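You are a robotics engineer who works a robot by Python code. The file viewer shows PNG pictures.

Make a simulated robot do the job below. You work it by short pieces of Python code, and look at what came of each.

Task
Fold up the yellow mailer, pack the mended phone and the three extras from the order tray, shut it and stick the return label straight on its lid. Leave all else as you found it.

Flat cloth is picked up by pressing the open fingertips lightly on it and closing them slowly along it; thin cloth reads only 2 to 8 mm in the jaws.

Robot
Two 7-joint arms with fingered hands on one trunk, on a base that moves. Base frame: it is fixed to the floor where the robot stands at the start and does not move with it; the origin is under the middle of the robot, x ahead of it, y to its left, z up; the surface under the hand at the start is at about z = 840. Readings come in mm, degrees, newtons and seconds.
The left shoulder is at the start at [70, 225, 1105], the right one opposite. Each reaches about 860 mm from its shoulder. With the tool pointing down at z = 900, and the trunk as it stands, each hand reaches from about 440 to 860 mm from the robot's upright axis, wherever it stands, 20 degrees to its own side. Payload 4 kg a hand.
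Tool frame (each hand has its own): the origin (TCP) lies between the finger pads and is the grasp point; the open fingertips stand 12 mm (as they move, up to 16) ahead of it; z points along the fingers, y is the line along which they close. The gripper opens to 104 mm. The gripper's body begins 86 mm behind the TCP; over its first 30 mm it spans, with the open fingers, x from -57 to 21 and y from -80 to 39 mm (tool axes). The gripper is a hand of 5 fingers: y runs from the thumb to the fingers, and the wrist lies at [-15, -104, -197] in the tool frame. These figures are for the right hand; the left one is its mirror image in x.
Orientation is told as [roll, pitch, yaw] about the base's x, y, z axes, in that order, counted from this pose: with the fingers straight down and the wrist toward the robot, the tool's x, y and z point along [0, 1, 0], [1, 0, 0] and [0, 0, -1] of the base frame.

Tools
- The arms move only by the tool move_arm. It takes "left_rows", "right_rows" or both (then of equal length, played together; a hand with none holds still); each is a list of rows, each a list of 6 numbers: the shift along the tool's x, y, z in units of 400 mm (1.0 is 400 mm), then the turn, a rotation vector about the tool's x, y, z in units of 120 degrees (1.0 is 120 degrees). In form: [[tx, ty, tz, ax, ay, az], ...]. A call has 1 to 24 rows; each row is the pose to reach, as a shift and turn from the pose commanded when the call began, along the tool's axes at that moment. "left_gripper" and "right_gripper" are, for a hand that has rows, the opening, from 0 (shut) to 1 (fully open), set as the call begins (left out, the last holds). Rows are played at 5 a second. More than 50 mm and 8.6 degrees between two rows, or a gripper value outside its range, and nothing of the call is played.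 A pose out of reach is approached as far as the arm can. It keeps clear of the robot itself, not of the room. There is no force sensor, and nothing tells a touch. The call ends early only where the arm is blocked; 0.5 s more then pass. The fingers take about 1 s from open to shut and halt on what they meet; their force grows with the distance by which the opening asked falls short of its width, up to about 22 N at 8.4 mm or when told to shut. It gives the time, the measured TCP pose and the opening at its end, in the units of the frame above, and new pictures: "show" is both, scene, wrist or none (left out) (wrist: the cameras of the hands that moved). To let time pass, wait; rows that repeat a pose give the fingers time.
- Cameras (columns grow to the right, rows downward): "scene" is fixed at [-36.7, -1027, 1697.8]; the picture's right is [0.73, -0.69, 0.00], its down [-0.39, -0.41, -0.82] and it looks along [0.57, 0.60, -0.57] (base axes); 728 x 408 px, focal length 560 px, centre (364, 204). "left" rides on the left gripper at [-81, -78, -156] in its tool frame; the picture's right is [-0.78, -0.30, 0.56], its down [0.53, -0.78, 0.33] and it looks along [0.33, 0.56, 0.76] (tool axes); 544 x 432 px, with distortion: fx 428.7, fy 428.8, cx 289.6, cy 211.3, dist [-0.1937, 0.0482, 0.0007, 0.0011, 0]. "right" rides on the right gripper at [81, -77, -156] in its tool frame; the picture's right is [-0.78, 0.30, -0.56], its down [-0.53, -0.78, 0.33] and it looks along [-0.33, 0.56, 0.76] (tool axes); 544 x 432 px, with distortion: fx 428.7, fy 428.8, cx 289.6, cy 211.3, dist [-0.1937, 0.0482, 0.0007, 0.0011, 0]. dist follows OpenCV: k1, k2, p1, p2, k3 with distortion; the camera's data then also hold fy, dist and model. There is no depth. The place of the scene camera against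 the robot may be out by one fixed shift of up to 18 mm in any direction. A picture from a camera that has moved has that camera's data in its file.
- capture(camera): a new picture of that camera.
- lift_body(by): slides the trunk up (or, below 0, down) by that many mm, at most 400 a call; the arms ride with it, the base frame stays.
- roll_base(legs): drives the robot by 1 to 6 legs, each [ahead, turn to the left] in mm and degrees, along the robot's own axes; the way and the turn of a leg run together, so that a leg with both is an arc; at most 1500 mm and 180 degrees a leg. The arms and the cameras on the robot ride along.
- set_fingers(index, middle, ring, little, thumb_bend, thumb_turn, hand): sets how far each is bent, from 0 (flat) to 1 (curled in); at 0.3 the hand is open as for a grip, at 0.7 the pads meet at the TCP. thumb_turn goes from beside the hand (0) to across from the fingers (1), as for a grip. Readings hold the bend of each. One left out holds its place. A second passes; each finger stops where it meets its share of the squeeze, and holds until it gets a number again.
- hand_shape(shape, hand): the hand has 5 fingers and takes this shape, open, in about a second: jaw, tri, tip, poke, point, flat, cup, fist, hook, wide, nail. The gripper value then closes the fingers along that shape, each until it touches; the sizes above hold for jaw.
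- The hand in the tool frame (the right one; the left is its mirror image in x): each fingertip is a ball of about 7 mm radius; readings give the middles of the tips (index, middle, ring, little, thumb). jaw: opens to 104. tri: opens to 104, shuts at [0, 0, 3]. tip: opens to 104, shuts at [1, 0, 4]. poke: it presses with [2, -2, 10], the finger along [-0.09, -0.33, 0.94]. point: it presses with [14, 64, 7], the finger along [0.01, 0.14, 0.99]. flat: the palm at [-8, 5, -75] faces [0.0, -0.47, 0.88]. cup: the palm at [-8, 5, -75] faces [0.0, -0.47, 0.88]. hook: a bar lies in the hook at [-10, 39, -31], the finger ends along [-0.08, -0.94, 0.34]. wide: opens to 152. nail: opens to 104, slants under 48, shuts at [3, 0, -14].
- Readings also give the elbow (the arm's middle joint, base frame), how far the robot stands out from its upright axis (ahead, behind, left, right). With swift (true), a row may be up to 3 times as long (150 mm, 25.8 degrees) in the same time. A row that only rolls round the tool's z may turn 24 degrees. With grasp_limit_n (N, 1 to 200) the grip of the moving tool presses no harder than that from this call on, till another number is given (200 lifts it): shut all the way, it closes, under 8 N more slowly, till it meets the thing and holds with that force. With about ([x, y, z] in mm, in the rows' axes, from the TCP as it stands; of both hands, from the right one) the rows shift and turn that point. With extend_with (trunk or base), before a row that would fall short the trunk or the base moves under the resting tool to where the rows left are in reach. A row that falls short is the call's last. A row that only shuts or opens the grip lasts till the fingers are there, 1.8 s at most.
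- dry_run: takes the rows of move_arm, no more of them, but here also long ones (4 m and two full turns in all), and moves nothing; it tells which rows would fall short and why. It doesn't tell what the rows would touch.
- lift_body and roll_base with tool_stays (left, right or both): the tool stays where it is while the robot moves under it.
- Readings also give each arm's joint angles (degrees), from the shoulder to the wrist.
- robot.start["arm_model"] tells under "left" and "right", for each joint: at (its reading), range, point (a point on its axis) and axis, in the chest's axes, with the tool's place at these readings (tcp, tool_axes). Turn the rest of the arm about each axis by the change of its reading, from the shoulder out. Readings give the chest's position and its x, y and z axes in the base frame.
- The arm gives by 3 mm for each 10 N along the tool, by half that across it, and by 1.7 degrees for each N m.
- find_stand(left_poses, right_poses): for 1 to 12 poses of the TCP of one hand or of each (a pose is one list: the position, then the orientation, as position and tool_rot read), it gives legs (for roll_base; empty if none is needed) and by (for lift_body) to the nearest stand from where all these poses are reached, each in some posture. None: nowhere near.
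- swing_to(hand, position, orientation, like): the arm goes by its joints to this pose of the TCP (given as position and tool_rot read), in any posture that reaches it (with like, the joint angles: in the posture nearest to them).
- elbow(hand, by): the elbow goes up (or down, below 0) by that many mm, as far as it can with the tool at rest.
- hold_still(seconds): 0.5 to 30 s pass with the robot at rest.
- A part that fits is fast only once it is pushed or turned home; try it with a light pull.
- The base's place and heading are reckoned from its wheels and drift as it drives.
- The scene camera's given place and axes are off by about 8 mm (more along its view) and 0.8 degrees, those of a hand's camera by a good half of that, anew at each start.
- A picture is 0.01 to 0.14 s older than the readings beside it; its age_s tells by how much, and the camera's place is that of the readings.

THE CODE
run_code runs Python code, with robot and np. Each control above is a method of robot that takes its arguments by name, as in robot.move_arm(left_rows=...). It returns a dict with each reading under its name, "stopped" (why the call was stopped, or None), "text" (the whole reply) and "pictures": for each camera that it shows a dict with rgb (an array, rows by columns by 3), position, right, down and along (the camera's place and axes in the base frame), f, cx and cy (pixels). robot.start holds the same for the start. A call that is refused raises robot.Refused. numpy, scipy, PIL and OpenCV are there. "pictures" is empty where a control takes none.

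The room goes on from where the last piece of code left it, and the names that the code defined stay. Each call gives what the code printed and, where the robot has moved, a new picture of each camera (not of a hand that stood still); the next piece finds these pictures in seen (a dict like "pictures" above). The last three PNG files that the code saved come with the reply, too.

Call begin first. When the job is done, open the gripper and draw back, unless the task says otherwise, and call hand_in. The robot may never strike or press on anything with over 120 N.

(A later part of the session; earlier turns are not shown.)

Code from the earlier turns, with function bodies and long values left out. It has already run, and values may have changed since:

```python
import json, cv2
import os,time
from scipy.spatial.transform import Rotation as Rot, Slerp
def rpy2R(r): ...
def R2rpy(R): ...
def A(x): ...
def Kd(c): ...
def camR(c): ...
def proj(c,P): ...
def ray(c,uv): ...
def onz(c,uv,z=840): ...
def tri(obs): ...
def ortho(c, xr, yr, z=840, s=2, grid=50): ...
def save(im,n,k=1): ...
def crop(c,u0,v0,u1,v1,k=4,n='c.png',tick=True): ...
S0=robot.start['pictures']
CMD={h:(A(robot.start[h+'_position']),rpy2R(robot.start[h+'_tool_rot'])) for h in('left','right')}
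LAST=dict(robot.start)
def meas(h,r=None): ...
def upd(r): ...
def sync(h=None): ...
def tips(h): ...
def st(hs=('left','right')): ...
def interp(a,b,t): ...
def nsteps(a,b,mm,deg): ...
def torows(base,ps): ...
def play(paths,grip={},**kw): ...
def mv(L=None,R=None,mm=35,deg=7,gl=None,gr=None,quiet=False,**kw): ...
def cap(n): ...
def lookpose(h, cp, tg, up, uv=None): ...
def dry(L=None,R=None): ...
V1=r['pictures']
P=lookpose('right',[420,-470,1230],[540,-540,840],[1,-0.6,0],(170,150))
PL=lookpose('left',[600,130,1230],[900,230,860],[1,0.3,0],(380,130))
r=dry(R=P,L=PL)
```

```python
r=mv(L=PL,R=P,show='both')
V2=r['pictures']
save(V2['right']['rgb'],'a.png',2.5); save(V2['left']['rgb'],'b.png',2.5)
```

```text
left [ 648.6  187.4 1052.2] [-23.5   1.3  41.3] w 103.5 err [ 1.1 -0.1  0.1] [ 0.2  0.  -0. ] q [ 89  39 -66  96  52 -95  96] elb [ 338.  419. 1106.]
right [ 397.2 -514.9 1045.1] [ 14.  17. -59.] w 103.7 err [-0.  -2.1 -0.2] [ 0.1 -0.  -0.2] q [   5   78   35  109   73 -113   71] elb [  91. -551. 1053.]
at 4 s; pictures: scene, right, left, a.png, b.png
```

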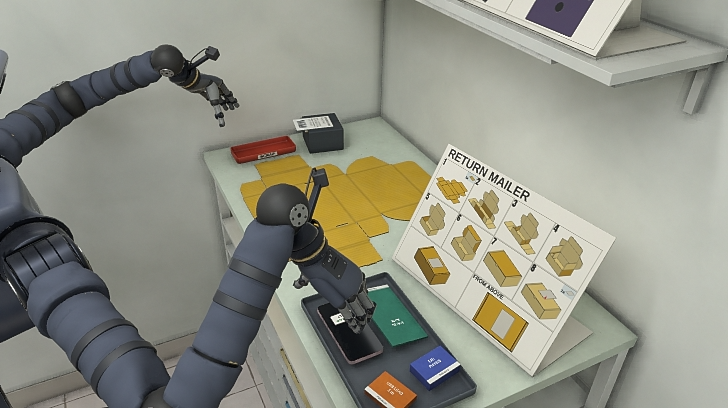

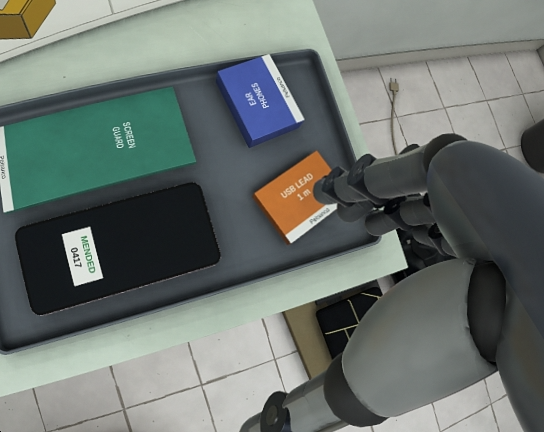

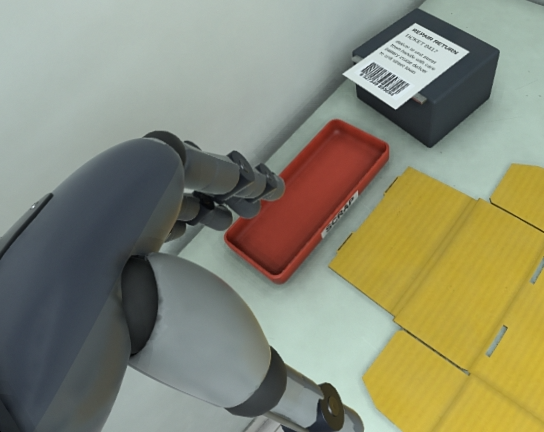

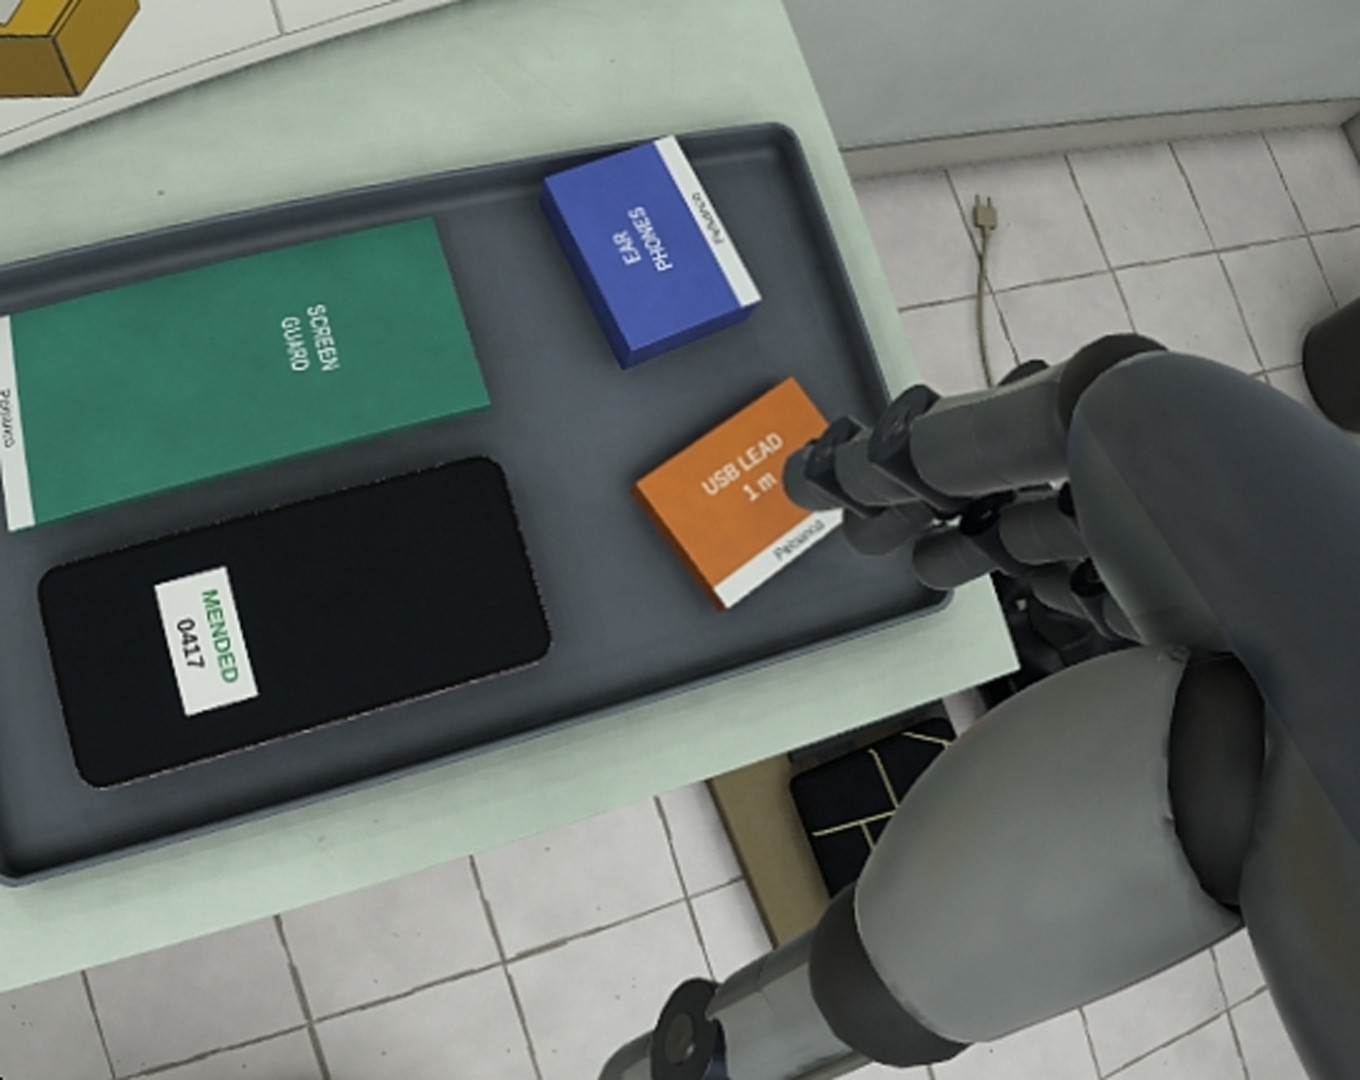

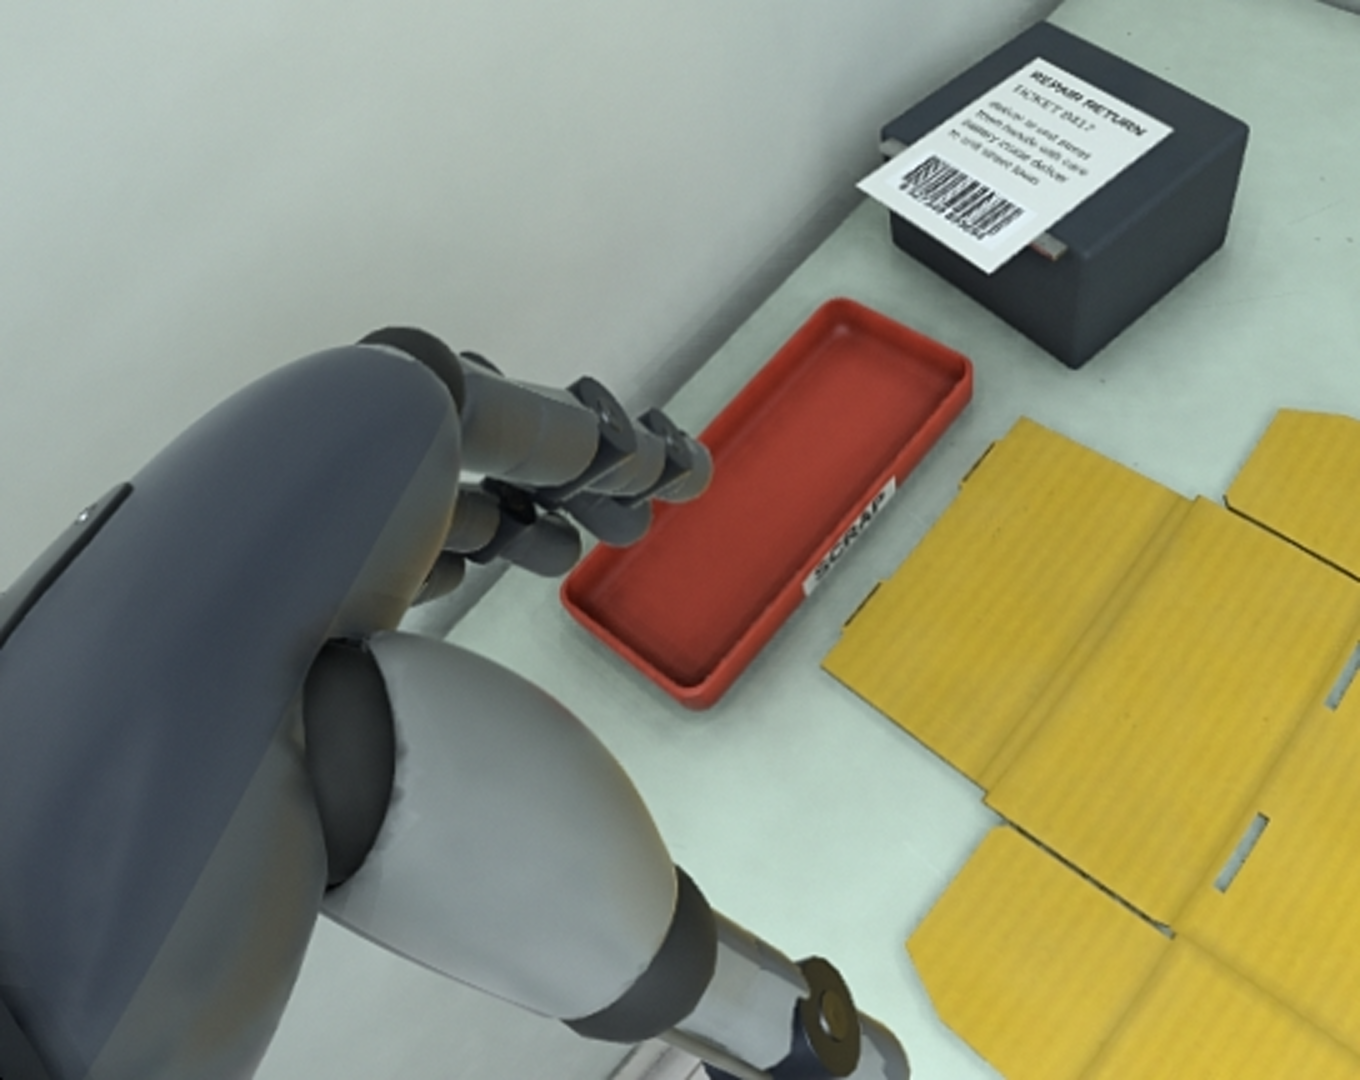

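```python
TH=np.radians(-17.0)
RT=Rot.from_euler('z',TH).as_matrix()   # table frame -> base
def toT(P): return A(P)@RT
def frT(P): return A(P)@RT.T
print('left edge',toT(onz(V2['left'],[(426,2),(300,135),(180,254)])))
print('left edge0',toT(onz(S0['left'],[(228,80),(224,200),(225,290)])))
print('front',toT(onz(S0['left'],[(250,304),(540,184)])),toT(onz(S0['right'],[(0,190),(200,410)])),toT(onz(V2['right'],[(0,397),(407,267),(315,2)])))
print('scene table corners',toT(onz(S0['scene'],[(380,116),(637,337)])),toT(onz(V2['scene'],[(203,152)])))
print('back',toT(onz(V1['left'],[(455,0),(543,72)])))
print('elbows',toT(LAST['left_elbow']),toT(LAST['right_elbow']))
print('floor wall line', toT(onz(S0['left'],[(432,345),(436,430)],0)), toT(onz(V2['scene'],[(0,410),(215,335)],0)))
save(V2['scene']['rgb'],'a.png',2)
```

```text
left edge [[1062.9  574.   840. ]
 [ 754.2  569.8  840. ]
 [ 555.2  578.2  840. ]]
left edge0 [[868.5 578.7 840. ]
 [657.2 581.1 840. ]
 [534.2 578.2 840. ]]
front [[510.5 540.2 840. ]
 [553.4 220.8 840. ]] [[ 512.9   64.2  840. ]
 [ 505.1 -175.6  840. ]] [[ 505.3 -156.4  840. ]
 [ 501.5 -554.   840. ]
 [ 818.4 -560.6  840. ]]
scene table corners [[1110.3  592.7  840. ]
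 [1101.4 -538.3  840. ]] [[494.1 609.  840. ]]
back [[1146.1  169.6  840. ]
 [1143.9  -20.7  840. ]]
elbows [ 200.4  499.8 1105.7] [ 248.1 -500.4 1053.4]
floor wall line [[534.3 570.7   0. ]
 [307.  593.5   0. ]] [[-339.5  649.4    0. ]
 [ 417.5  660.3    0. ]]
at 4 s; pictures: a.png
```

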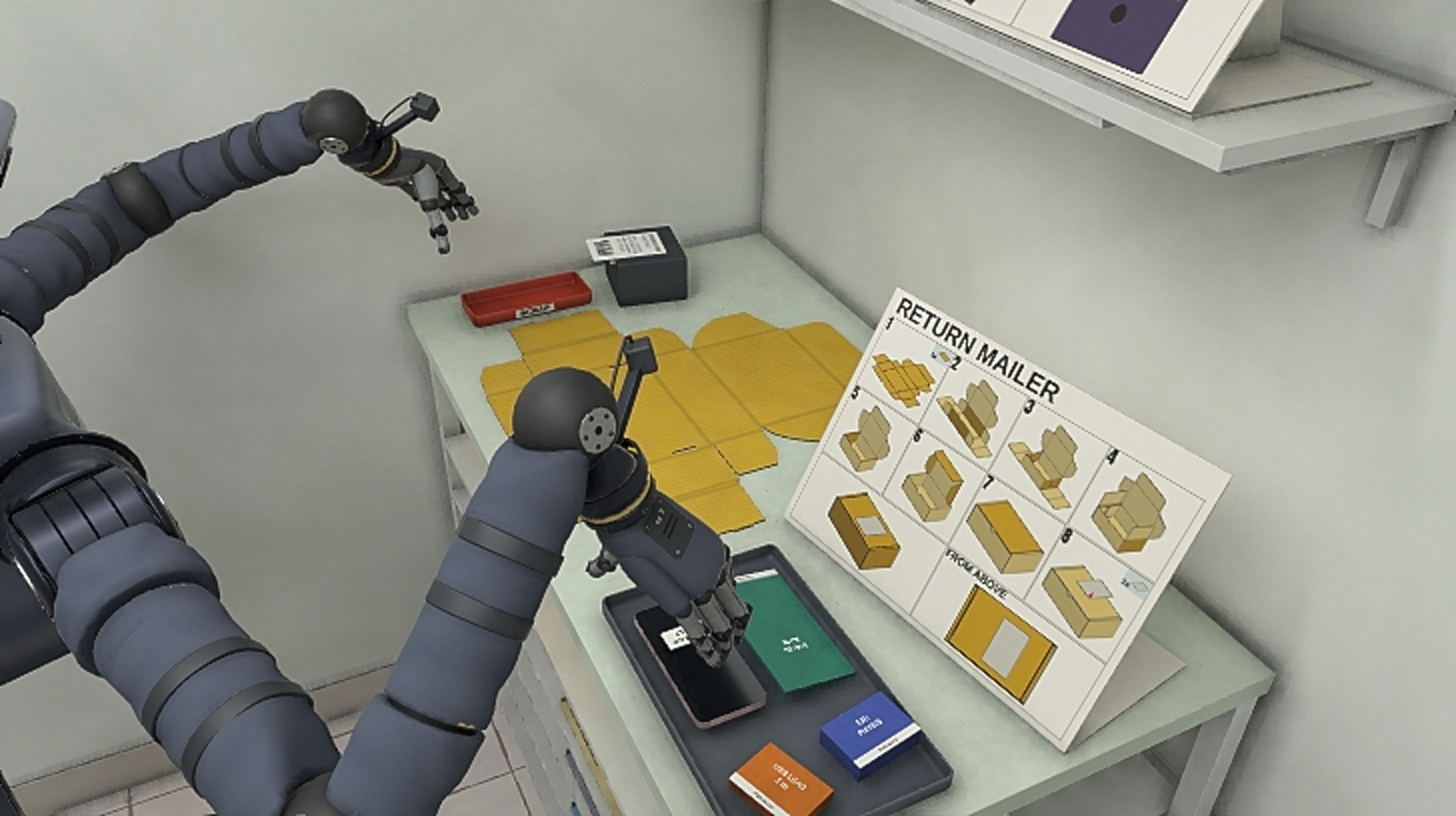

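```python
# world(T) = WR @ base + Wt
WR=RT.T.copy(); Wt=np.zeros(3)
def meas(h,r=None):
    r=r or LAST; return WR@A(r[h+'_position'])+Wt, WR@rpy2R(r[h+'_tool_rot'])
def W(p): return A(p)@WR.T+Wt
def toB(p,R=None):
    pb=WR.T@(A(p)-Wt)
    if R is None: return pb
    R=A(R) if np.ndim(R)==2 else rpy2R(R)
    return [float(x) for x in pb],[float(x) for x in R2rpy(WR.T@R)]
for h in CMD: CMD[h]=(WR@CMD[h][0],WR@CMD[h][1])
CAL={h:(np.zeros(3),np.eye(3)) for h in('left','right','scene')}   # shift, turn in camera axes
WR0=WR.copy()
def raw(c,n):
    Rw,t=(WR0,np.zeros(3)) if n=='scene' else (WR,Wt)
    d=dict(c); d['p0']=Rw@A(c['position'])+t; d['R0']=Rw@camR(c); d['name']=n; return d
def cal(d):
    t,Rc=CAL[d['name']]; d=dict(d); d['position']=d['p0']+d['R0']@t; M=d['R0']@Rc
    d['right'],d['down'],d['along']=M.T; return d
def cw(c,n): return cal(raw(c,n))
def cap(n): return cw(robot.capture(camera=n)['pictures'][n],n)
def pics(r): return {n:cw(c,n) for n,c in r['pictures'].items()}
def st(hs=('left','right')):
    for h in hs:
        p,R=meas(h); e=p-CMD[h][0]; ea=np.degrees(Rot.from_matrix(R@CMD[h][1].T).as_rotvec())
        print(h[0].upper(),p,R2rpy(R),'w',LAST[h+'_gripper_width'],'err',e,ea,'q',A(LAST[h+'_joint angles']).round().astype(int),'elb',W(LAST[h+'_elbow']).round())
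VIEWS=[]
for V in(S0,V1,V2):
    for n in('left','right'): VIEWS.append(cw(V[n],n))
SC=[cw(V['scene'],'scene') for V in (S0,V1,V2)]
AM=robot.start['arm_model']
def fk(h,q):
    m=AM[h]; Rr=np.eye(3); t=np.zeros(3); pts=[];axs=[]
    for i in range(7):
        a=A(m['axis'][i]);a/=np.linalg.norm(a);p=A(m['point'][i])
        pts.append(Rr@p+t); axs.append(Rr@a)
        Ri=Rot.from_rotvec(a*np.radians(q[i]-m['at'][i])).as_matrix()
        t=Rr@(p-Ri@p)+t; Rr=Rr@Ri
    return Rr@A(m['tcp'])+t, Rr@A(m['tool_axes']).T, A(pts),A(axs)
def chest(): return W(LAST['chest position']), WR@A(LAST['chest axes']).T
for h in('left','right'):
    p,R,pts,_=fk(h,LAST[h+'_joint angles']); cp,cR=chest()
    print(cp+cR@p,meas(h)[0]); print(cp+pts@cR.T); print('in tool',(pts-p)@R)
st()
c=SC[0]
def onx(c,uv,x): v=ray(c,uv);o=c['position'];return o+v*((x-o[0])/v[:,0])[:,None]
def ony(c,uv,y): v=ray(c,uv);o=c['position'];return o+v*((y-o[1])/v[:,1])[:,None]
print('shelf back',onx(c,[(727,47),(727,60)],1125)); z=onx(c,[(727,47)],1125)[0,2]; print(onz(c,[(611,74),(430,0)],z))
```

```text
[ 564.2  367.6 1052.7] [ 565.5  368.8 1052.2]
[[  21.5  167.6 1104.8]
 [   1.1  234.6 1104.8]
 [  56.6  316.6 1103.1]
 [ 201.3  497.6 1107. ]
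 [ 283.9  454.6 1146.5]
 [ 432.6  330.5 1229.7]
 [ 464.4  348.7 1188.7]]
in tool [[ 309.8 -456.5 -181.2]
 [ 357.7 -410.3 -203.1]
 [ 353.8 -311.3 -201.8]
 [ 324.8  -81.4 -198.7]
 [ 223.8  -75.3 -198. ]
 [  15.  -104.5 -197.2]
 [  15.   -71.4 -153.3]]
[ 529.6 -376.2 1045.3] [ 530.4 -376.3 1045.1]
[[ 112.2 -128.8 1104.6]
 [ 132.6 -195.8 1104.5]
 [ 162.6 -288.  1084.5]
 [ 247.9 -500.9 1050.2]
 [ 321.3 -477.7 1116.1]
 [ 454.5 -392.5 1255.4]
 [ 475.9 -397.4 1204.9]]
in tool [[-112.4 -472.3   57.2]
 [-143.2 -414.9   31.4]
 [-188.9 -328.8   14.5]
 [-280.5 -121.9  -36.7]
 [-198.1 -103.9  -92.9]
 [ -15.  -104.5 -197.3]
 [ -15.   -71.3 -153.3]]
L [ 565.5  368.8 1052.2] [-23.5   1.3  58.3] w 103.5 err [1.1 0.3 0.1] [ 0.2  0.1 -0. ] q [ 89  39 -66  96  52 -95  96] elb [ 200.  500. 1106.]
R [ 530.4 -376.3 1045.1] [ 14.  17. -42.] w 103.7 err [ 0.6 -2.  -0.2] [ 0.1 -0.  -0.2] q [   5   78   35  109   73 -113   71] elb [ 248. -500. 1053.]
shelf back [[1125.  -489.3 1414.4]
 [1125.  -496.4 1396.5]]
[[ 884.2 -491.9 1414.4]
 [ 864.3  -62.7 1414.4]]
at 4 s; pictures: none, as the robot has not moved
```

```python
def look(h,cp,tg,up=(1,0,0),uv=None):
    return lookpose(h,cp,tg,up,uv or ((180,140) if h=='right' else (380,140)))
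LP=[look('left',[520,250,1250],[720,200,840],[1,0,0]),look('left',[600,220,1250],[800,-100,880],[1,0,1]),look('left',[640,260,1230],[850,350,840],[1,0,0]),look('left',[520,250,1200],[850,200,840],[1,0.5,0])]
RP=[look('right',[450,-250,1220],[850,-250,930],[0,0,1]),look('right',[480,-250,1250],[620,-250,840],[1,0,0]),look('right',[560,-60,1270],[720,60,840],[1,0,0]),look('right',[500,-80,1200],[850,100,840],[1,-0.3,0])]
for a,b in zip(LP,RP): print(a[0],R2rpy(a[1]),b[0],R2rpy(b[1]))
def dry(L=None,R=None):
    a={}
    for h,t in(('left',L),('right',R)):
        if t is not None:
            t=t if isinstance(t,list) else [t]
            a[h+'_rows']=torows(CMD[h],[(A(p),A(r) if np.ndim(r)==2 else rpy2R(r)) for p,r in t])
    r=robot.dry_run(**a); print('\n'.join(l for l in r['text'].split('\n') if 'fingertips at' not in l)); return r
r=dry(L=LP,R=RP)
```

```text
[ 538.9  263.9 1058.6] [-25.8  17.   23.6] [ 553.7 -295.1 1066.1] [ 29.8 -12.3 -26.7]
[ 630.6  150.6 1072.7] [-48.9  12.7  -8. ] [ 476.  -295.1 1064.4] [ 13.9  19.2 -27.7]
[ 665.   338.2 1055.5] [-8.2  6.7 27.1] [ 558.8  -53.6 1079.1] [ 29.6  25.  -21.9]
[ 584.1  221.7 1020.4] [-49.3  17.6  45.5] [ 558.2  -20.5 1028.1] [ 55.7  21.6 -33.7]
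every row is in reach
at 4 s; pictures: scene
```

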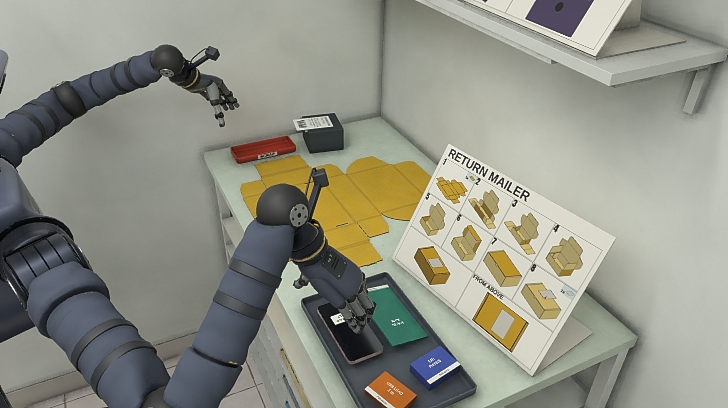

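```python
ELB=525
def play(paths,grip={},chunk=24,**kw):
    n=len(next(iter(paths.values()))); i=0; r=None
    while i<n:
        m=min(chunk,n-i)
        if 'left' in paths:
            ev=W(LAST['left_elbow'])[1]
            m=min(m,max(1,int((ELB+20-ev)/15))) if GUARD else m
        for h,ps in paths.items():
            for j in range(m):
                if np.degrees(Rot.from_matrix(CMD[h][1].T@ps[i+j][1]).magnitude())>110: m=max(1,j);break
        a={h+'_rows':torows(CMD[h],ps[i:i+m]) for h,ps in paths.items()}
        if i==0:
            for h,g in grip.items(): a[h+'_gripper']=g
        k2=dict(kw)
        if i+m<n: k2.pop('show',None)
        e0=W(LAST['left_elbow'])[1]
        r=upd(robot.move_arm(**a,**k2))
        for h,ps in paths.items(): CMD[h]=ps[i+m-1]
        if r['stopped']:
            print('STOPPED:',r['stopped']); 
            for h in paths: sync(h)
            st(); raise RuntimeError('stopped')
        e1=W(LAST['left_elbow'])[1]
        if 'left' in paths and e1>ELB and e1>e0+1: st(); raise RuntimeError('left elbow near wall')
        i+=m
    return r
GUARD=True
for a,b in zip(LP,RP):
    r=mv(L=a,R=b)
    upd(robot.hold_still(seconds=0.5))
    for n in('left','right'): VIEWS.append(cap(n))
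    SC.append(cap('scene'))
save(np.vstack([np.hstack([VIEWS[6+2*i+j]['rgb'] for j in range(2)]) for i in range(4)]),'a.png')
```

```text
L [ 539.   263.8 1058.5] [-25.9  16.9  23.6] w 103.5 err [ 0.1 -0.1 -0.1] [-0.1 -0.1  0.1] q [ 86  33 -58  89  78 -91  70] elb [ 223.  481. 1098.]
R [ 552.9 -293.5 1065.4] [ 29.6 -12.3 -26.6] w 103.7 err [-0.9  1.7 -0.7] [-0.2  0.1  0. ] q [  0  64  42 131  56 -92  66] elb [ 235. -480.  973.]
L [ 629.8  150.8 1069.5] [-49.   12.4  -8. ] w 103.5 err [-0.8  0.3 -3.2] [-0.1 -0.3  0. ] q [ 83  11 -49  54  91 -78  34] elb [ 297.  379. 1083.]
R [ 476.7 -294.6 1062.2] [ 14.   19.4 -27.9] w 103.7 err [ 0.6  0.5 -2.2] [ 0.2  0.1 -0.3] q [   4   82   36  120   88 -112   76] elb [ 245. -506. 1076.]
L [ 663.7  339.  1055.8] [-8.3  6.5 27.1] w 103.5 err [-1.3  0.7  0.3] [ 0.  -0.2  0. ] q [ 96  16 -69  50  64 -83  44] elb [ 287.  396. 1152.]
R [ 557.5  -51.5 1077.5] [ 29.3  25.  -21.8] w 103.7 err [-1.3  2.1 -1.6] [-0.2  0.1  0.2] q [-28 129  40 111 112 -58  99] elb [ 315. -397. 1298.]
L [ 583.2  222.2 1018.8] [-49.3  17.4  45.6] w 103.5 err [-0.9  0.5 -1.6] [ 0.1 -0.1  0.1] q [ 73  34 -58 103  53 -75 114] elb [ 213.  477. 1040.]
R [ 557.7  -19.7 1027.5] [ 55.5  21.6 -34. ] w 103.7 err [-0.5  0.8 -0.6] [-0.1  0.1 -0.2] q [-36 124  38 133  54 -49 171] elb [ 336. -412. 1260.]
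at 16 s; pictures: scene, right, left, a.png
```

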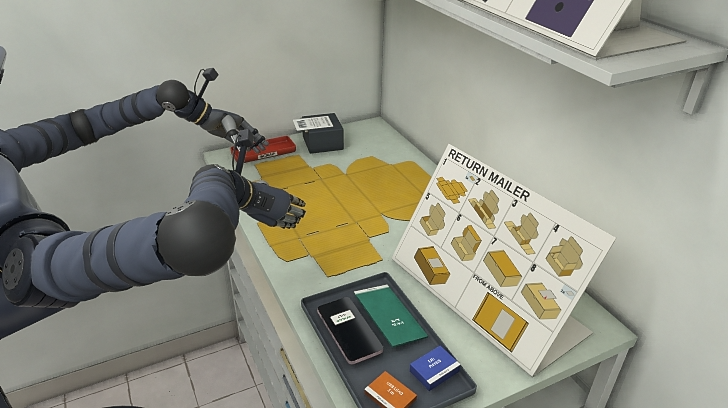

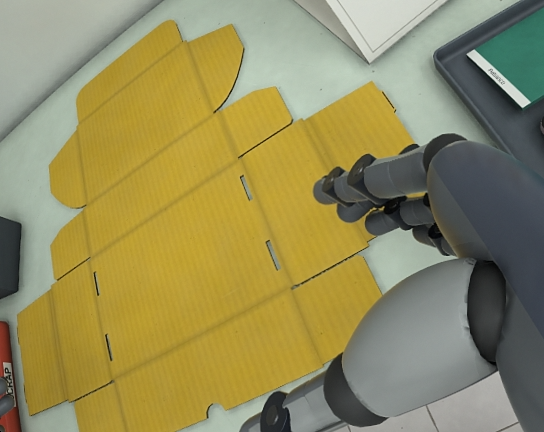

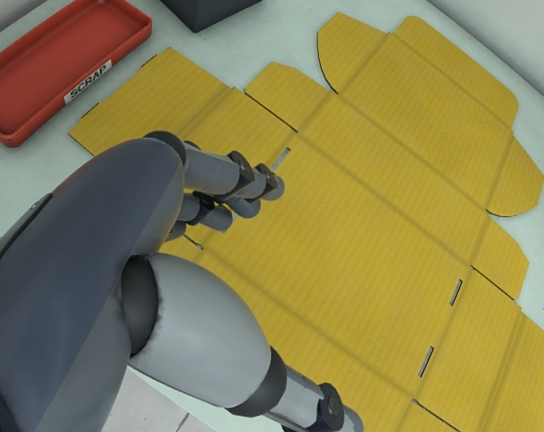

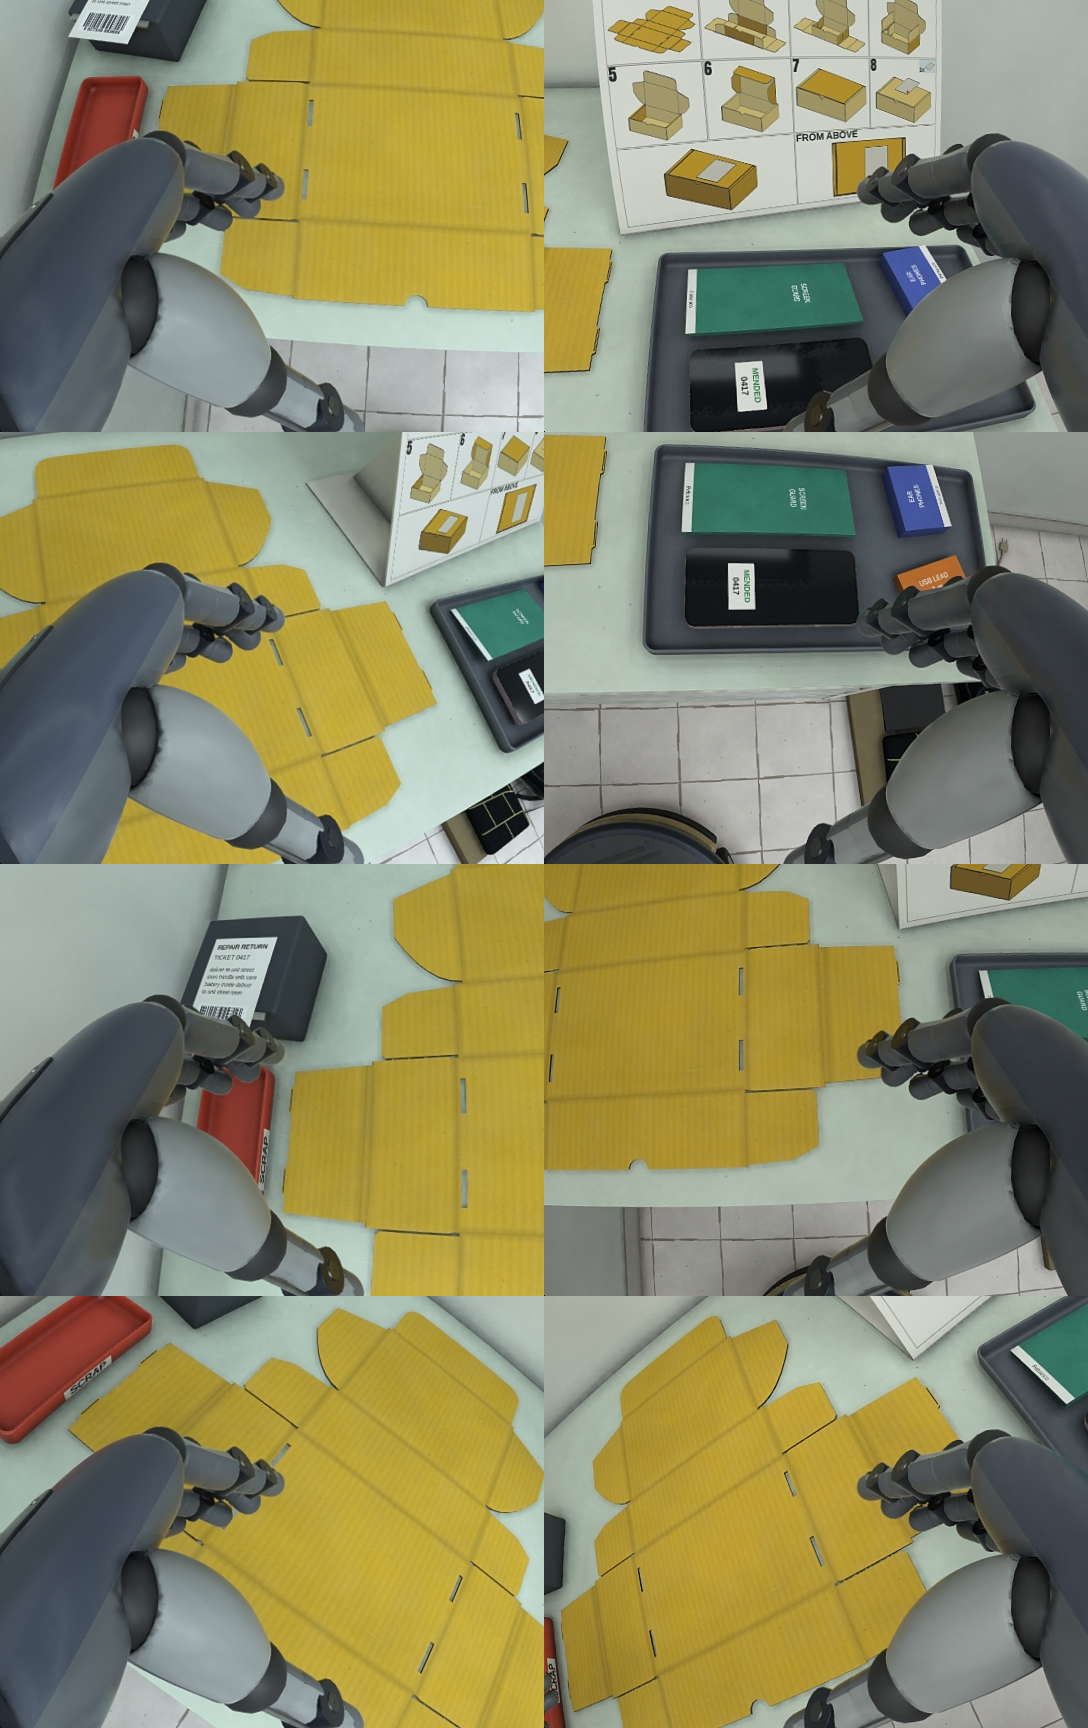

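```python
from scipy.optimize import least_squares
HM={'right':[(306,180),(350,146),(425,130),(460,125),(544,160),(544,432),(230,432),(258,388),(322,355),(356,296),(440,255),(362,242),(330,222)],
    'left':[(292,180),(250,146),(175,125),(135,130),(0,210),(0,432),(372,432),(344,382),(288,346),(244,286),(175,248),(232,238),(268,218)]}
def vmask(c):
    m=np.full(c['rgb'].shape[:2],255,np.uint8)
    if c['name'] in HM: cv2.fillPoly(m,[np.int32(HM[c['name']])],0)
    return m
def planeimg(c,o,e1,e2,w,h,s):
    a,b=np.meshgrid(np.arange(int(w*s))/s,np.arange(int(h*s))/s)
    P=o+a.reshape(-1,1)*e1+b.reshape(-1,1)*e2
    uv=proj(c,P).astype(np.float32); q=(P-c['position'])@camR(c)
    bad=(q[:,2]<20)|(np.hypot(q[:,0],q[:,1])>1.1*q[:,2]); uv[bad]=-100
    U,Vv=uv[:,0].reshape(a.shape),uv[:,1].reshape(a.shape)
    return cv2.remap(c['rgb'],U,Vv,cv2.INTER_CUBIC),cv2.remap(vmask(c),U,Vv,cv2.INTER_NEAREST)
# card plane by triangulation
p1=tri([(VIEWS[7],(620.5-544,234)),(VIEWS[8],(386,585-432)),(VIEWS[13],(368,62))]);print(p1)
p2=tri([(VIEWS[3],(214,211)),(VIEWS[7],(795-544,131))]);print(p2)
p3=tri([(VIEWS[3],(402,267))]+[(SC[0],(532,376))]);print(p3)
p4=tri([(VIEWS[3],(202,11)),(SC[0],(512,199))]);print(p4)
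print('label',tri([(VIEWS[4],(395.5,109)),(VIEWS[0],(258,52))]),tri([(VIEWS[4],(343,74)),(VIEWS[0],(216,70)),(VIEWS[6],(69,38))]))
save(np.hstack([ortho(VIEWS[i],(500,1150),(-200,500),z=843,s=1) for i in (12,13)]),'a.png')
```

```text
(array([ 793.1, -129. ,  843.1]), [2.3, 4.9, 3.6])
(array([ 870.7, -331.6,  929.5]), [0.4, 0.4])
(array([ 837.5, -533.2,  867.1]), [6.0, 6.0])
(array([ 915.4, -317.7, 1097.3]), [0.5, 0.5])
label (array([778.8, 453.5, 926.2]), [1.8, 1.8]) (array([796.2, 527.2, 921.6]), [1.1, 0.4, 1.1])
at 16 s; pictures: a.png
```

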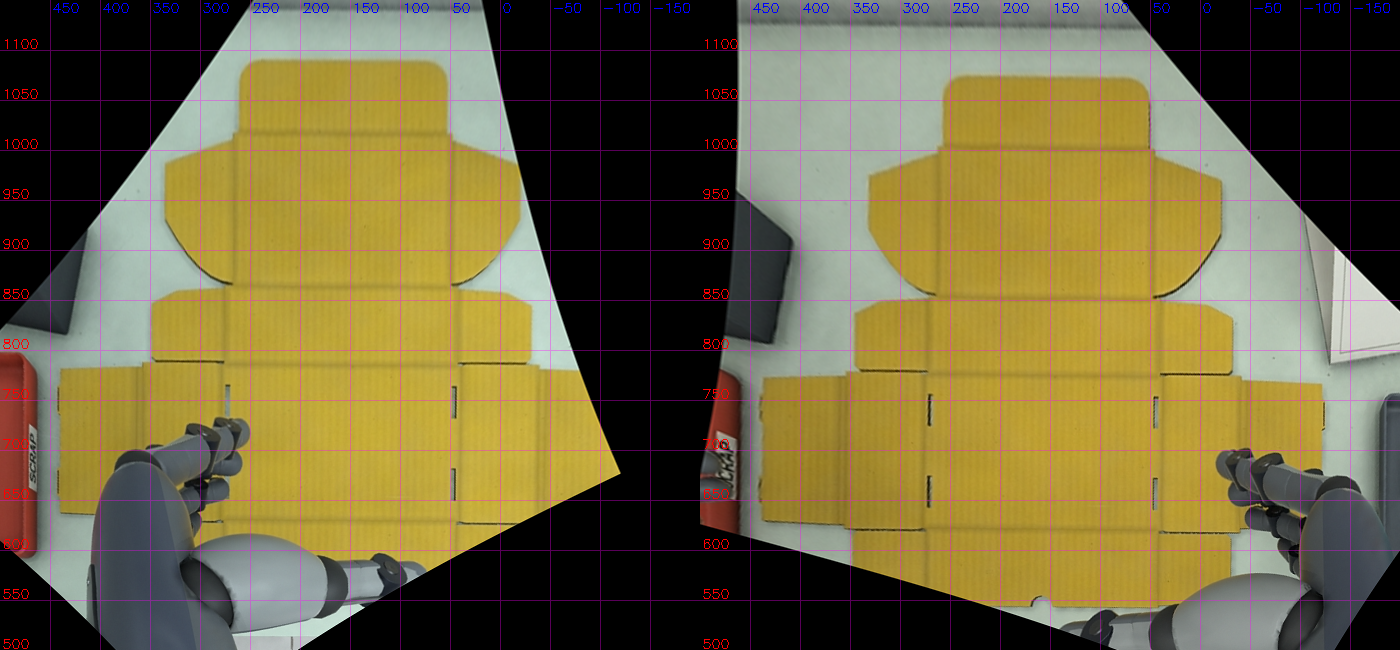

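```python
def feat(im):
    lab=cv2.cvtColor(im,cv2.COLOR_RGB2LAB).astype(np.float32)
    return cv2.GaussianBlur(np.dstack([lab[...,0],lab[...,2]*1.0]),(0,0),1.0)
def tracks_plane(views,o,e1,e2,w,h,s=1.5,hw=16,sr=26,nmax=150,thr=.85):
    ims=[planeimg(c,A(o),A(e1),A(e2),w,h,s) for c in views]; F=[feat(i[0]) for i in ims]
    M=[cv2.erode(i[1],np.ones((2*hw+5,2*hw+5),np.uint8),borderValue=0) for i in ims]
    done=np.zeros(M[0].shape,np.uint8); T=[]
    for i in np.argsort([-m.sum()*(c['name']!='scene') for m,c in zip(M,views)]):
        if views[i]['name']=='scene': continue
        g=F[i][...,0]+F[i][...,1]
        pts=cv2.goodFeaturesToTrack(g,nmax,0.04,22,mask=((M[i]>0)&(done==0)).astype(np.uint8),blockSize=11)
        if pts is None: continue
        for x,y in pts[:,0].astype(int):
            t=F[i][y-hw:y+hw+1,x-hw:x+hw+1]
            if cv2.cornerMinEigenVal(g[y-hw:y+hw+1,x-hw:x+hw+1],11)[hw,hw]<1.0: continue
            tr={i:proj(views[i],A(o)+x/s*A(e1)+y/s*A(e2))[0]}
            for j in range(len(views)):
                if j==i: continue
                q=sr if views[j]['name']!='scene' or SCAL else 75
                y0,x0=max(0,y-hw-q),max(0,x-hw-q); im=F[j][y0:y+hw+q+1,x0:x+hw+q+1]
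                if M[j][y,x]==0: continue
                rr=cv2.matchTemplate(im,t,cv2.TM_CCOEFF_NORMED); _,mx,_,(a,b)=cv2.minMaxLoc(rr)
                if mx<thr or a in(0,rr.shape[1]-1) or b in (0,rr.shape[0]-1): continue
                r2=rr.copy(); cv2.circle(r2,(a,b),7,-1,-1)
                if r2.max()>mx-0.04: continue
                dx=(rr[b,a-1]-rr[b,a+1])/(2*(rr[b,a-1]-2*mx+rr[b,a+1])); dy=(rr[b-1,a]-rr[b+1,a])/(2*(rr[b-1,a]-2*mx+rr[b+1,a]))
                X,Y=x0+a+hw+dx,y0+b+hw+dy
                if M[j][int(Y),int(X)]==0: continue
                tr[j]=proj(views[j],A(o)+X/s*A(e1)+Y/s*A(e2))[0]
            if len(tr)>=3: T.append((A(o)+x/s*A(e1)+y/s*A(e2),tr)); cv2.circle(done,(int(x),int(y)),20,1,-1)
    return T
from scipy.sparse import lil_matrix
def BA(views,T):
    names=['left','right','scene']; nv=len(views)
    obs=[(k,j,uv) for k,(p,tr) in enumerate(T) for j,uv in tr.items()]
    byv=[[i for i,o in enumerate(obs) if o[1]==j] for j in range(nv)]
    ks=A([o[0] for o in obs]).astype(int); UV=A([o[2] for o in obs])
    def mk(x):
        out=[]
        for j,c in enumerate(views):
            m=names.index(c['name']); z=x[6*m:6*m+6]; e=x[18+6*j:24+6*j]; d=dict(c)
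            d['position']=c['p0']+c['R0']@(z[:3]+e[:3]); M=c['R0']@Rot.from_rotvec(np.radians(z[3:]+e[3:])).as_matrix()
            d['right'],d['down'],d['along']=M.T; out.append(d)
        return out
    n0=18+6*nv
    sig=np.r_[[4,4,5,.5,.5,.5]*2,[14,14,16,.8,.8,.8],np.concatenate([[.5,.5,.5,.1,.1,.1] if c['name']!='scene' else [.01]*6 for c in views])]
    def f(x):
        cs=mk(x);P=x[n0:].reshape(-1,3);r=np.zeros((len(obs),2))
        for j in range(nv):
            if byv[j]: r[byv[j]]=proj(cs[j],P[ks[byv[j]]])-UV[byv[j]]
        r=r/0.5; nr=np.linalg.norm(r,axis=1,keepdims=True)+1e-9; r=r*np.sqrt(np.log1p((nr/1.5)**2))*1.5/nr
        return np.r_[r.ravel(),x[:n0]/sig]
    x0=np.r_[np.zeros(n0),np.concatenate([t[0] for t in T])]
    for m,n in enumerate(names): x0[6*m:6*m+6]=np.r_[CAL[n][0],np.degrees(Rot.from_matrix(CAL[n][1]).as_rotvec())]
    Sp=lil_matrix((2*len(obs)+n0,len(x0)))
    for i,(k,j,uv) in enumerate(obs):
        m=names.index(views[j]['name'])
        for rr in(2*i,2*i+1): Sp[rr,6*m:6*m+6]=1;Sp[rr,18+6*j:24+6*j]=1;Sp[rr,n0+3*k:n0+3*k+3]=1
    for i in range(n0): Sp[2*len(obs)+i,i]=1
    from scipy.optimize._numdiff import approx_derivative,group_columns
    Sp=Sp.tocsr(); gr=group_columns(Sp); x=x0; lam=1e-3; c0=(f(x)**2).sum()
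    for it in range(60):
        J=approx_derivative(f,x,method='2-point',abs_step=1e-4,sparsity=(Sp,gr)); H=(J.T@J).toarray(); g=J.T@f(x)
        while True:
            dx=-np.linalg.solve(H+lam*np.diag(np.diag(H))+1e-6*np.eye(len(x)),g); c1=(f(x+dx)**2).sum()
            if c1<c0 or lam>1e4: break
            lam*=5
        if c0-c1<1e-2 and lam<1e-3: break
        if c1<c0: x=x+dx;c0=c1;lam=max(lam/8,1e-9)
        else: break
    cs=mk(x);P=x[n0:].reshape(-1,3)
    er=A([np.linalg.norm(proj(cs[j],P[k])[0]-uv) for k,j,uv in obs])
    print('obs',len(obs),'median',np.median(er),'inl',(er<1.5).mean(),[ (len(b),round(float(np.median(er[b])),1)) for b in byv if b])
    for m,n in enumerate(names):
        z=x[6*m:6*m+6]; CAL[n]=(z[:3].copy(),Rot.from_rotvec(np.radians(z[3:])).as_matrix()); print(n,z[:3],np.round(z[3:]*100)/100*1,[round(float(a),2) for a in z[3:]])
    return cs,P,x
SCAL=False
ALL=VIEWS+[SC[0],SC[1],SC[-1]]
def alltracks(ALL):
    T=tracks_plane(ALL,[1130,560,843],[0,-1,0],[-1,0,0],740,610)
    T+=tracks_plane(ALL,[780,-180,853],[0,-1,0],[-1,0,0],380,260)
    T+=tracks_plane(ALL,[900,560,924],[0,-1,0],[-1,0,0],140,150,s=2)
    o=A([793,-129,843.]);e1=A([44,-404,0.]);e1/=np.linalg.norm(e1);e2=A([0.5,0.06,0.86]);e2-=e1*(e1@e2);e2/=np.linalg.norm(e2)
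    T+=tracks_plane(ALL,o+e2*290,e1,-e2,410,290,nmax=50)
    return T
t0=time.time();T=alltracks(ALL);print(len(T),time.time()-t0)
cs,PP,x=BA(ALL,T);print(time.time()-t0)
```

```text
code13:9: RuntimeWarning: overflow encountered in scalar negative
  for i in np.argsort([-m.sum()*(c['name']!='scene') for m,c in zip(M,views)]):
235 22.614543676376343
obs 1139 median 0.08527035261347209 inl 0.9894644424934153 [(42, 0.1), (32, 0.2), (43, 0.2), (98, 0.1), (37, 0.1), (25, 0.1), (35, 0.1), (126, 0.1), (85, 0.1), (26, 0.1), (32, 0.1), (38, 0.2), (31, 0.1), (39, 0.2), (159, 0.1), (134, 0.1), (157, 0.1)]
left [ 1.5 -1.1  3.3] [-0.2 -0.2  0.1] [-0.25, -0.22, 0.1]
right [-8.3 -2.   5.8] [ 0.2  0.1 -0.2] [0.23, 0.09, -0.25]
scene [ 3.2  3.3 -4. ] [ 0.1  0.9 -0.4] [0.05, 0.92, -0.42]
29.110855102539062
at 16 s; pictures: none, as the robot has not moved
```

```python
SCAL=True
ALL=[cal(c) for c in VIEWS+[SC[-1]]]
T=alltracks(ALL); cs,PP,x=BA(ALL,T)
VIEWS=cs[:14]; SC0=cs[14]
ims=[planeimg(c,A([1130,560,843.]),A([0,-1,0.]),A([-1,0,0.]),740,610,2) for c in cs[:14]]
stack=np.stack([np.where(m[...,None]>0,i.astype(np.float32),np.nan) for i,m in ims])
import warnings; warnings.filterwarnings('ignore')
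mos=np.nan_to_num(np.nanmedian(stack,0)).astype(np.uint8); MOS=mos.copy()
for p,(p0,tr) in zip(PP,T):
    if p0[2]==843 and len(tr)>=4:
        a=(int((560-p[1])*2),int((1130-p[0])*2)); cv2.circle(mos,a,3,(255,0,0),-1); cv2.putText(mos,'%.1f'%(p[2]-840),(a[0]+4,a[1]-3),0,.5,(0,0,200),1)
save(mos,'a.png')
```

```text
obs 707 median 0.0920863159415219 inl 0.9957567185289957 [(42, 0.1), (31, 0.1), (35, 0.1), (79, 0.1), (36, 0.1), (21, 0.1), (30, 0.1), (110, 0.1), (66, 0.1), (25, 0.1), (28, 0.1), (29, 0.2), (25, 0.1), (33, 0.2), (117, 0.1)]
left [ 1.3 -1.3  3.1] [-0.3 -0.2  0.1] [-0.27, -0.2, 0.11]
right [-8.4 -1.9  5.7] [ 0.2  0.1 -0.2] [0.24, 0.09, -0.25]
scene [ 2.6  2.4 -3. ] [ 0.   0.9 -0.4] [0.01, 0.94, -0.41]
at 16 s; pictures: a.png
```

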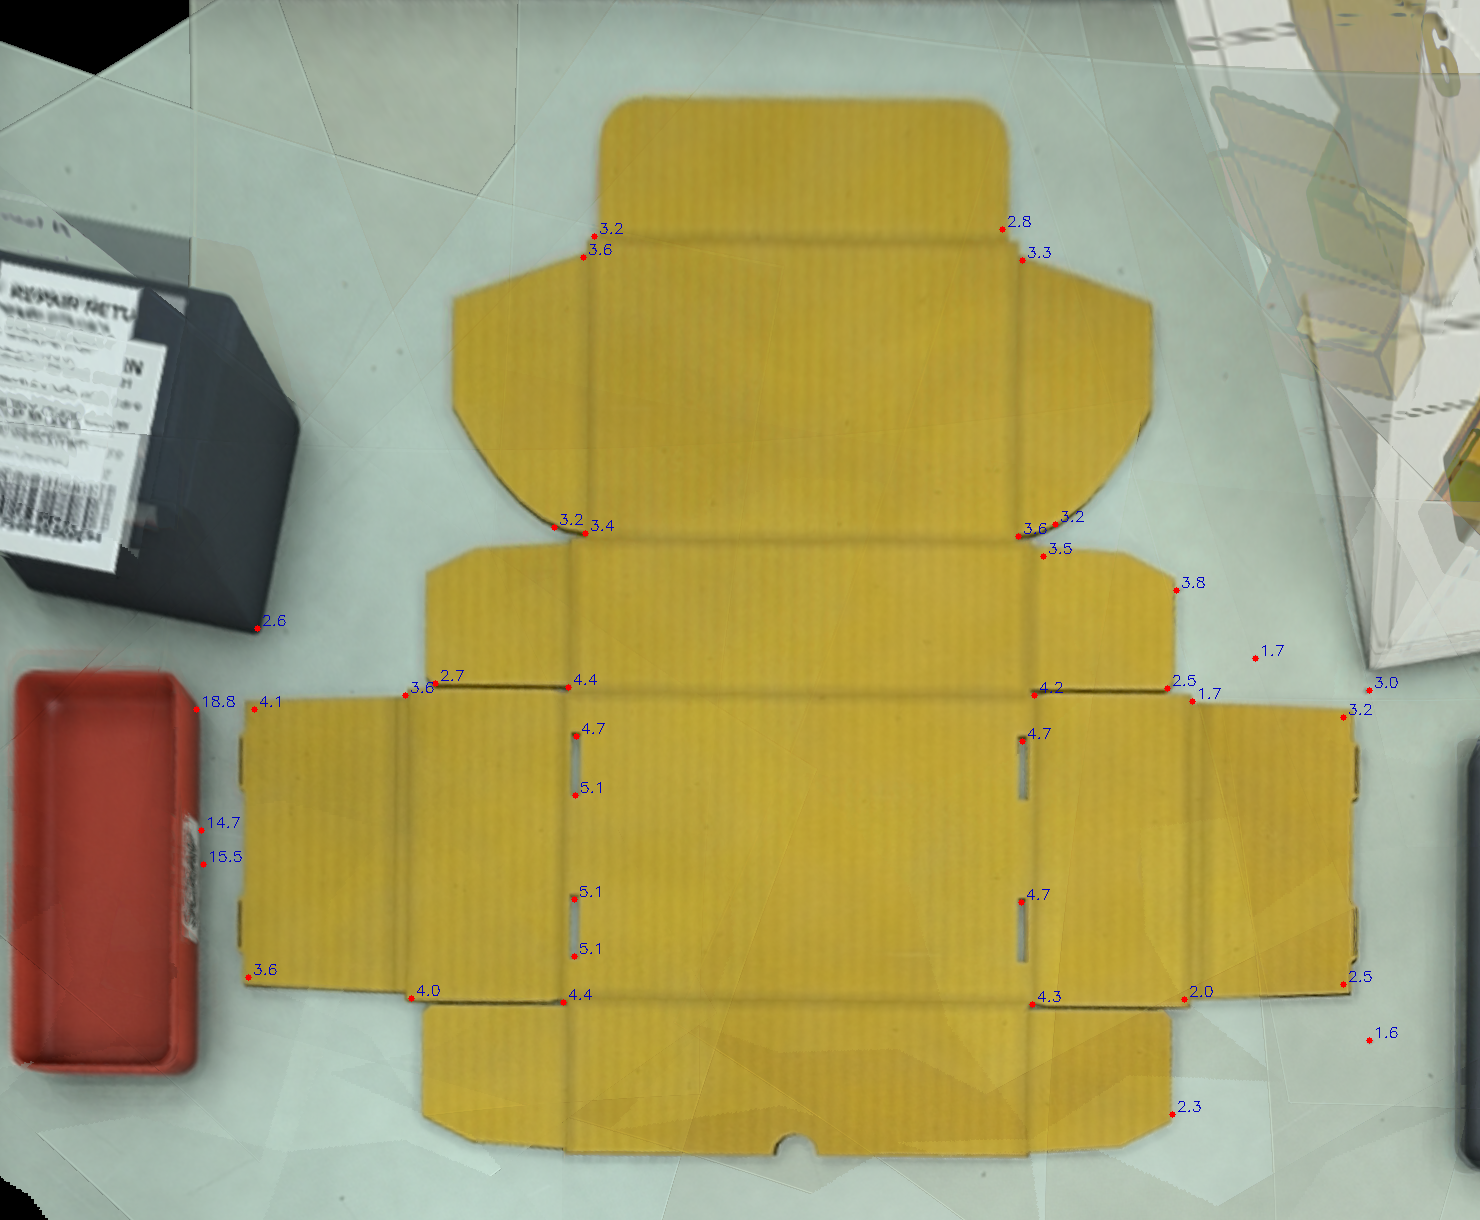

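```python
ZT=841.6
r=mv(R=([560,-120,1080],[20,0,0]),L=([560,260,1060],[-25,15,24]))
FS=[]
for b in np.arange(0,1.01,0.1):
    b=float(round(b,2))
    r=upd(robot.set_fingers(index=b,middle=b,ring=b,little=b,thumb_bend=0.0,thumb_turn=0.0,hand='right'))
    FS.append((r['right_bend'],r['right_fingertips'])); print(b,r['right_bend'],r['right_fingertips'])
TS=[]
for tt in (0,0.33,0.66,1.0):
  for b in (0,0.3,0.5,0.7,1.0):
    r=upd(robot.set_fingers(index=0.,middle=0.,ring=0.,little=0.,thumb_bend=b,thumb_turn=tt,hand='right'))
    TS.append((r['right_bend'],r['right_fingertips'])); print(tt,b,r['right_bend'][4:],r['right_fingertips'][4])
```

```text
L [ 557.4  261.4 1060.9] [-24.9  15.2  24. ] w 103.5 err [-2.6  1.4  0.9] [ 0.   0.2 -0. ] q [ 87  31 -60  86  75 -89  69] elb [ 235.  471. 1108.]
R [ 559.4 -118.8 1078.5] [19.8  0.   0.2] w 103.7 err [-0.6  1.2 -1.5] [-0.2 -0.   0.2] q [-13 120  26 120  95 -51  73] elb [ 268. -449. 1279.]
0.0 [0.17, 0.07, 0.0, 0.16, 0.01, 0.68] [[10.1, 76.8, -6.9], [-10.9, 97.0, -13.0], [-32.7, 96.9, -23.9], [-49.6, 66.2, -25.1], [43.9, -79.9, -16.9]]
0.1 [0.1, 0.1, 0.1, 0.07, 0.07, 0.36] [[10.3, 85.5, -13.0], [-9.7, 93.2, -6.2], [-30.5, 85.9, -13.5], [-50.5, 71.3, -31.1], [86.9, -65.5, -43.7]]
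0.2 [0.21, 0.2, 0.2, 0.18, 0.12, 0.04] [[8.1, 73.6, -4.2], [-11.3, 75.9, 0.4], [-28.1, 73.6, -5.2], [-46.2, 65.1, -23.2], [106.8, -43.6, -85.2]]
0.3 [0.3, 0.3, 0.3, 0.29, 0.05, 0.0] [[5.7, 59.0, 2.8], [-11.2, 59.5, 4.4], [-28.2, 60.1, 0.2], [-43.8, 57.8, -19.1], [107.3, -44.2, -89.0]]
0.4 [0.29, 0.4, 0.4, 0.41, 0.05, 0.0] [[6.0, 59.8, 2.1], [-10.7, 46.2, 3.8], [-28.1, 46.5, 1.0], [-42.9, 46.3, -14.5], [107.3, -44.2, -89.0]]
0.5 [0.41, 0.5, 0.5, 0.39, 0.05, 0.0] [[5.8, 43.1, 5.8], [-10.0, 33.4, 4.0], [-28.2, 34.3, 0.8], [-45.4, 46.7, -14.2], [107.3, -44.2, -89.0]]
0.6 [0.6, 0.6, 0.6, 0.46, 0.05, 0.0] [[5.9, 20.2, 4.5], [-10.6, 19.5, 4.3], [-27.3, 20.2, 0.8], [-43.3, 38.0, -10.2], [107.3, -44.2, -89.0]]
0.7 [0.7, 0.7, 0.7, 0.54, 0.05, 0.0] [[6.8, 6.7, 4.3], [-11.2, 7.2, 4.2], [-26.6, 6.8, 0.2], [-42.5, 27.9, -9.0], [106.9, -45.1, -89.0]]
0.8 [0.77, 0.78, 0.78, 0.62, 0.04, 0.0] [[4.9, -7.2, -5.6], [-10.0, -8.4, -11.9], [-25.3, -9.8, -15.8], [-40.3, 17.0, -8.7], [106.9, -45.1, -89.0]]
0.9 [0.84, 0.88, 0.88, 0.69, 0.04, 0.0] [[3.6, -15.6, -23.4], [-9.0, -15.0, -34.0], [-23.9, -18.2, -38.1], [-40.6, 8.0, -10.0], [106.9, -45.1, -89.0]]
1.0 [0.91, 0.97, 0.97, 0.72, 0.04, 0.0] [[4.5, -17.8, -40.2], [-10.5, -11.6, -52.7], [-24.1, -15.9, -57.0], [-39.9, -1.7, -11.7], [106.9, -45.1, -89.0]]
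0 0 [0.04, 0.0] [106.9, -45.1, -89.0]
0 0.3 [0.3, 0.01] [108.0, -29.2, -80.1]
0 0.5 [0.4, 0.09] [101.7, -4.4, -73.9]
0 0.7 [0.33, 0.05] [95.8, 12.2, -70.1]
0 1.0 [0.95, 0.22] [61.1, 41.2, -54.3]
0.33 0 [0.35, 0.28] [89.3, -45.8, -39.3]
0.33 0.3 [0.34, 0.31] [89.0, -48.7, -36.9]
0.33 0.5 [0.45, 0.29] [82.6, -25.0, -32.4]
0.33 0.7 [0.73, 0.29] [74.1, 0.0, -26.2]
0.33 1.0 [1.0, 0.28] [37.2, 38.1, -42.3]
0.66 0 [0.33, 0.38] [82.1, -38.3, -26.9]
0.66 0.3 [0.19, 0.62] [54.5, -60.4, -11.2]
0.66 0.5 [0.32, 0.72] [49.4, -49.8, -4.6]
0.66 0.7 [0.01, 0.65] [44.5, -22.4, 0.2]
0.66 1.0 [0.77, 0.63] [39.6, 10.5, -5.4]
1.0 0 [0.17, 0.68] [42.8, -66.8, -7.6]
1.0 0.3 [0.31, 0.96] [1.7, -59.8, 1.7]
1.0 0.5 [0.32, 1.0] [-1.7, -48.6, 3.8]
1.0 0.7 [0.32, 1.0] [-1.5, -19.8, 6.0]
1.0 1.0 [0.75, 0.86] [5.4, 14.8, -3.2]
at 57 s; pictures: scene, right, left
```

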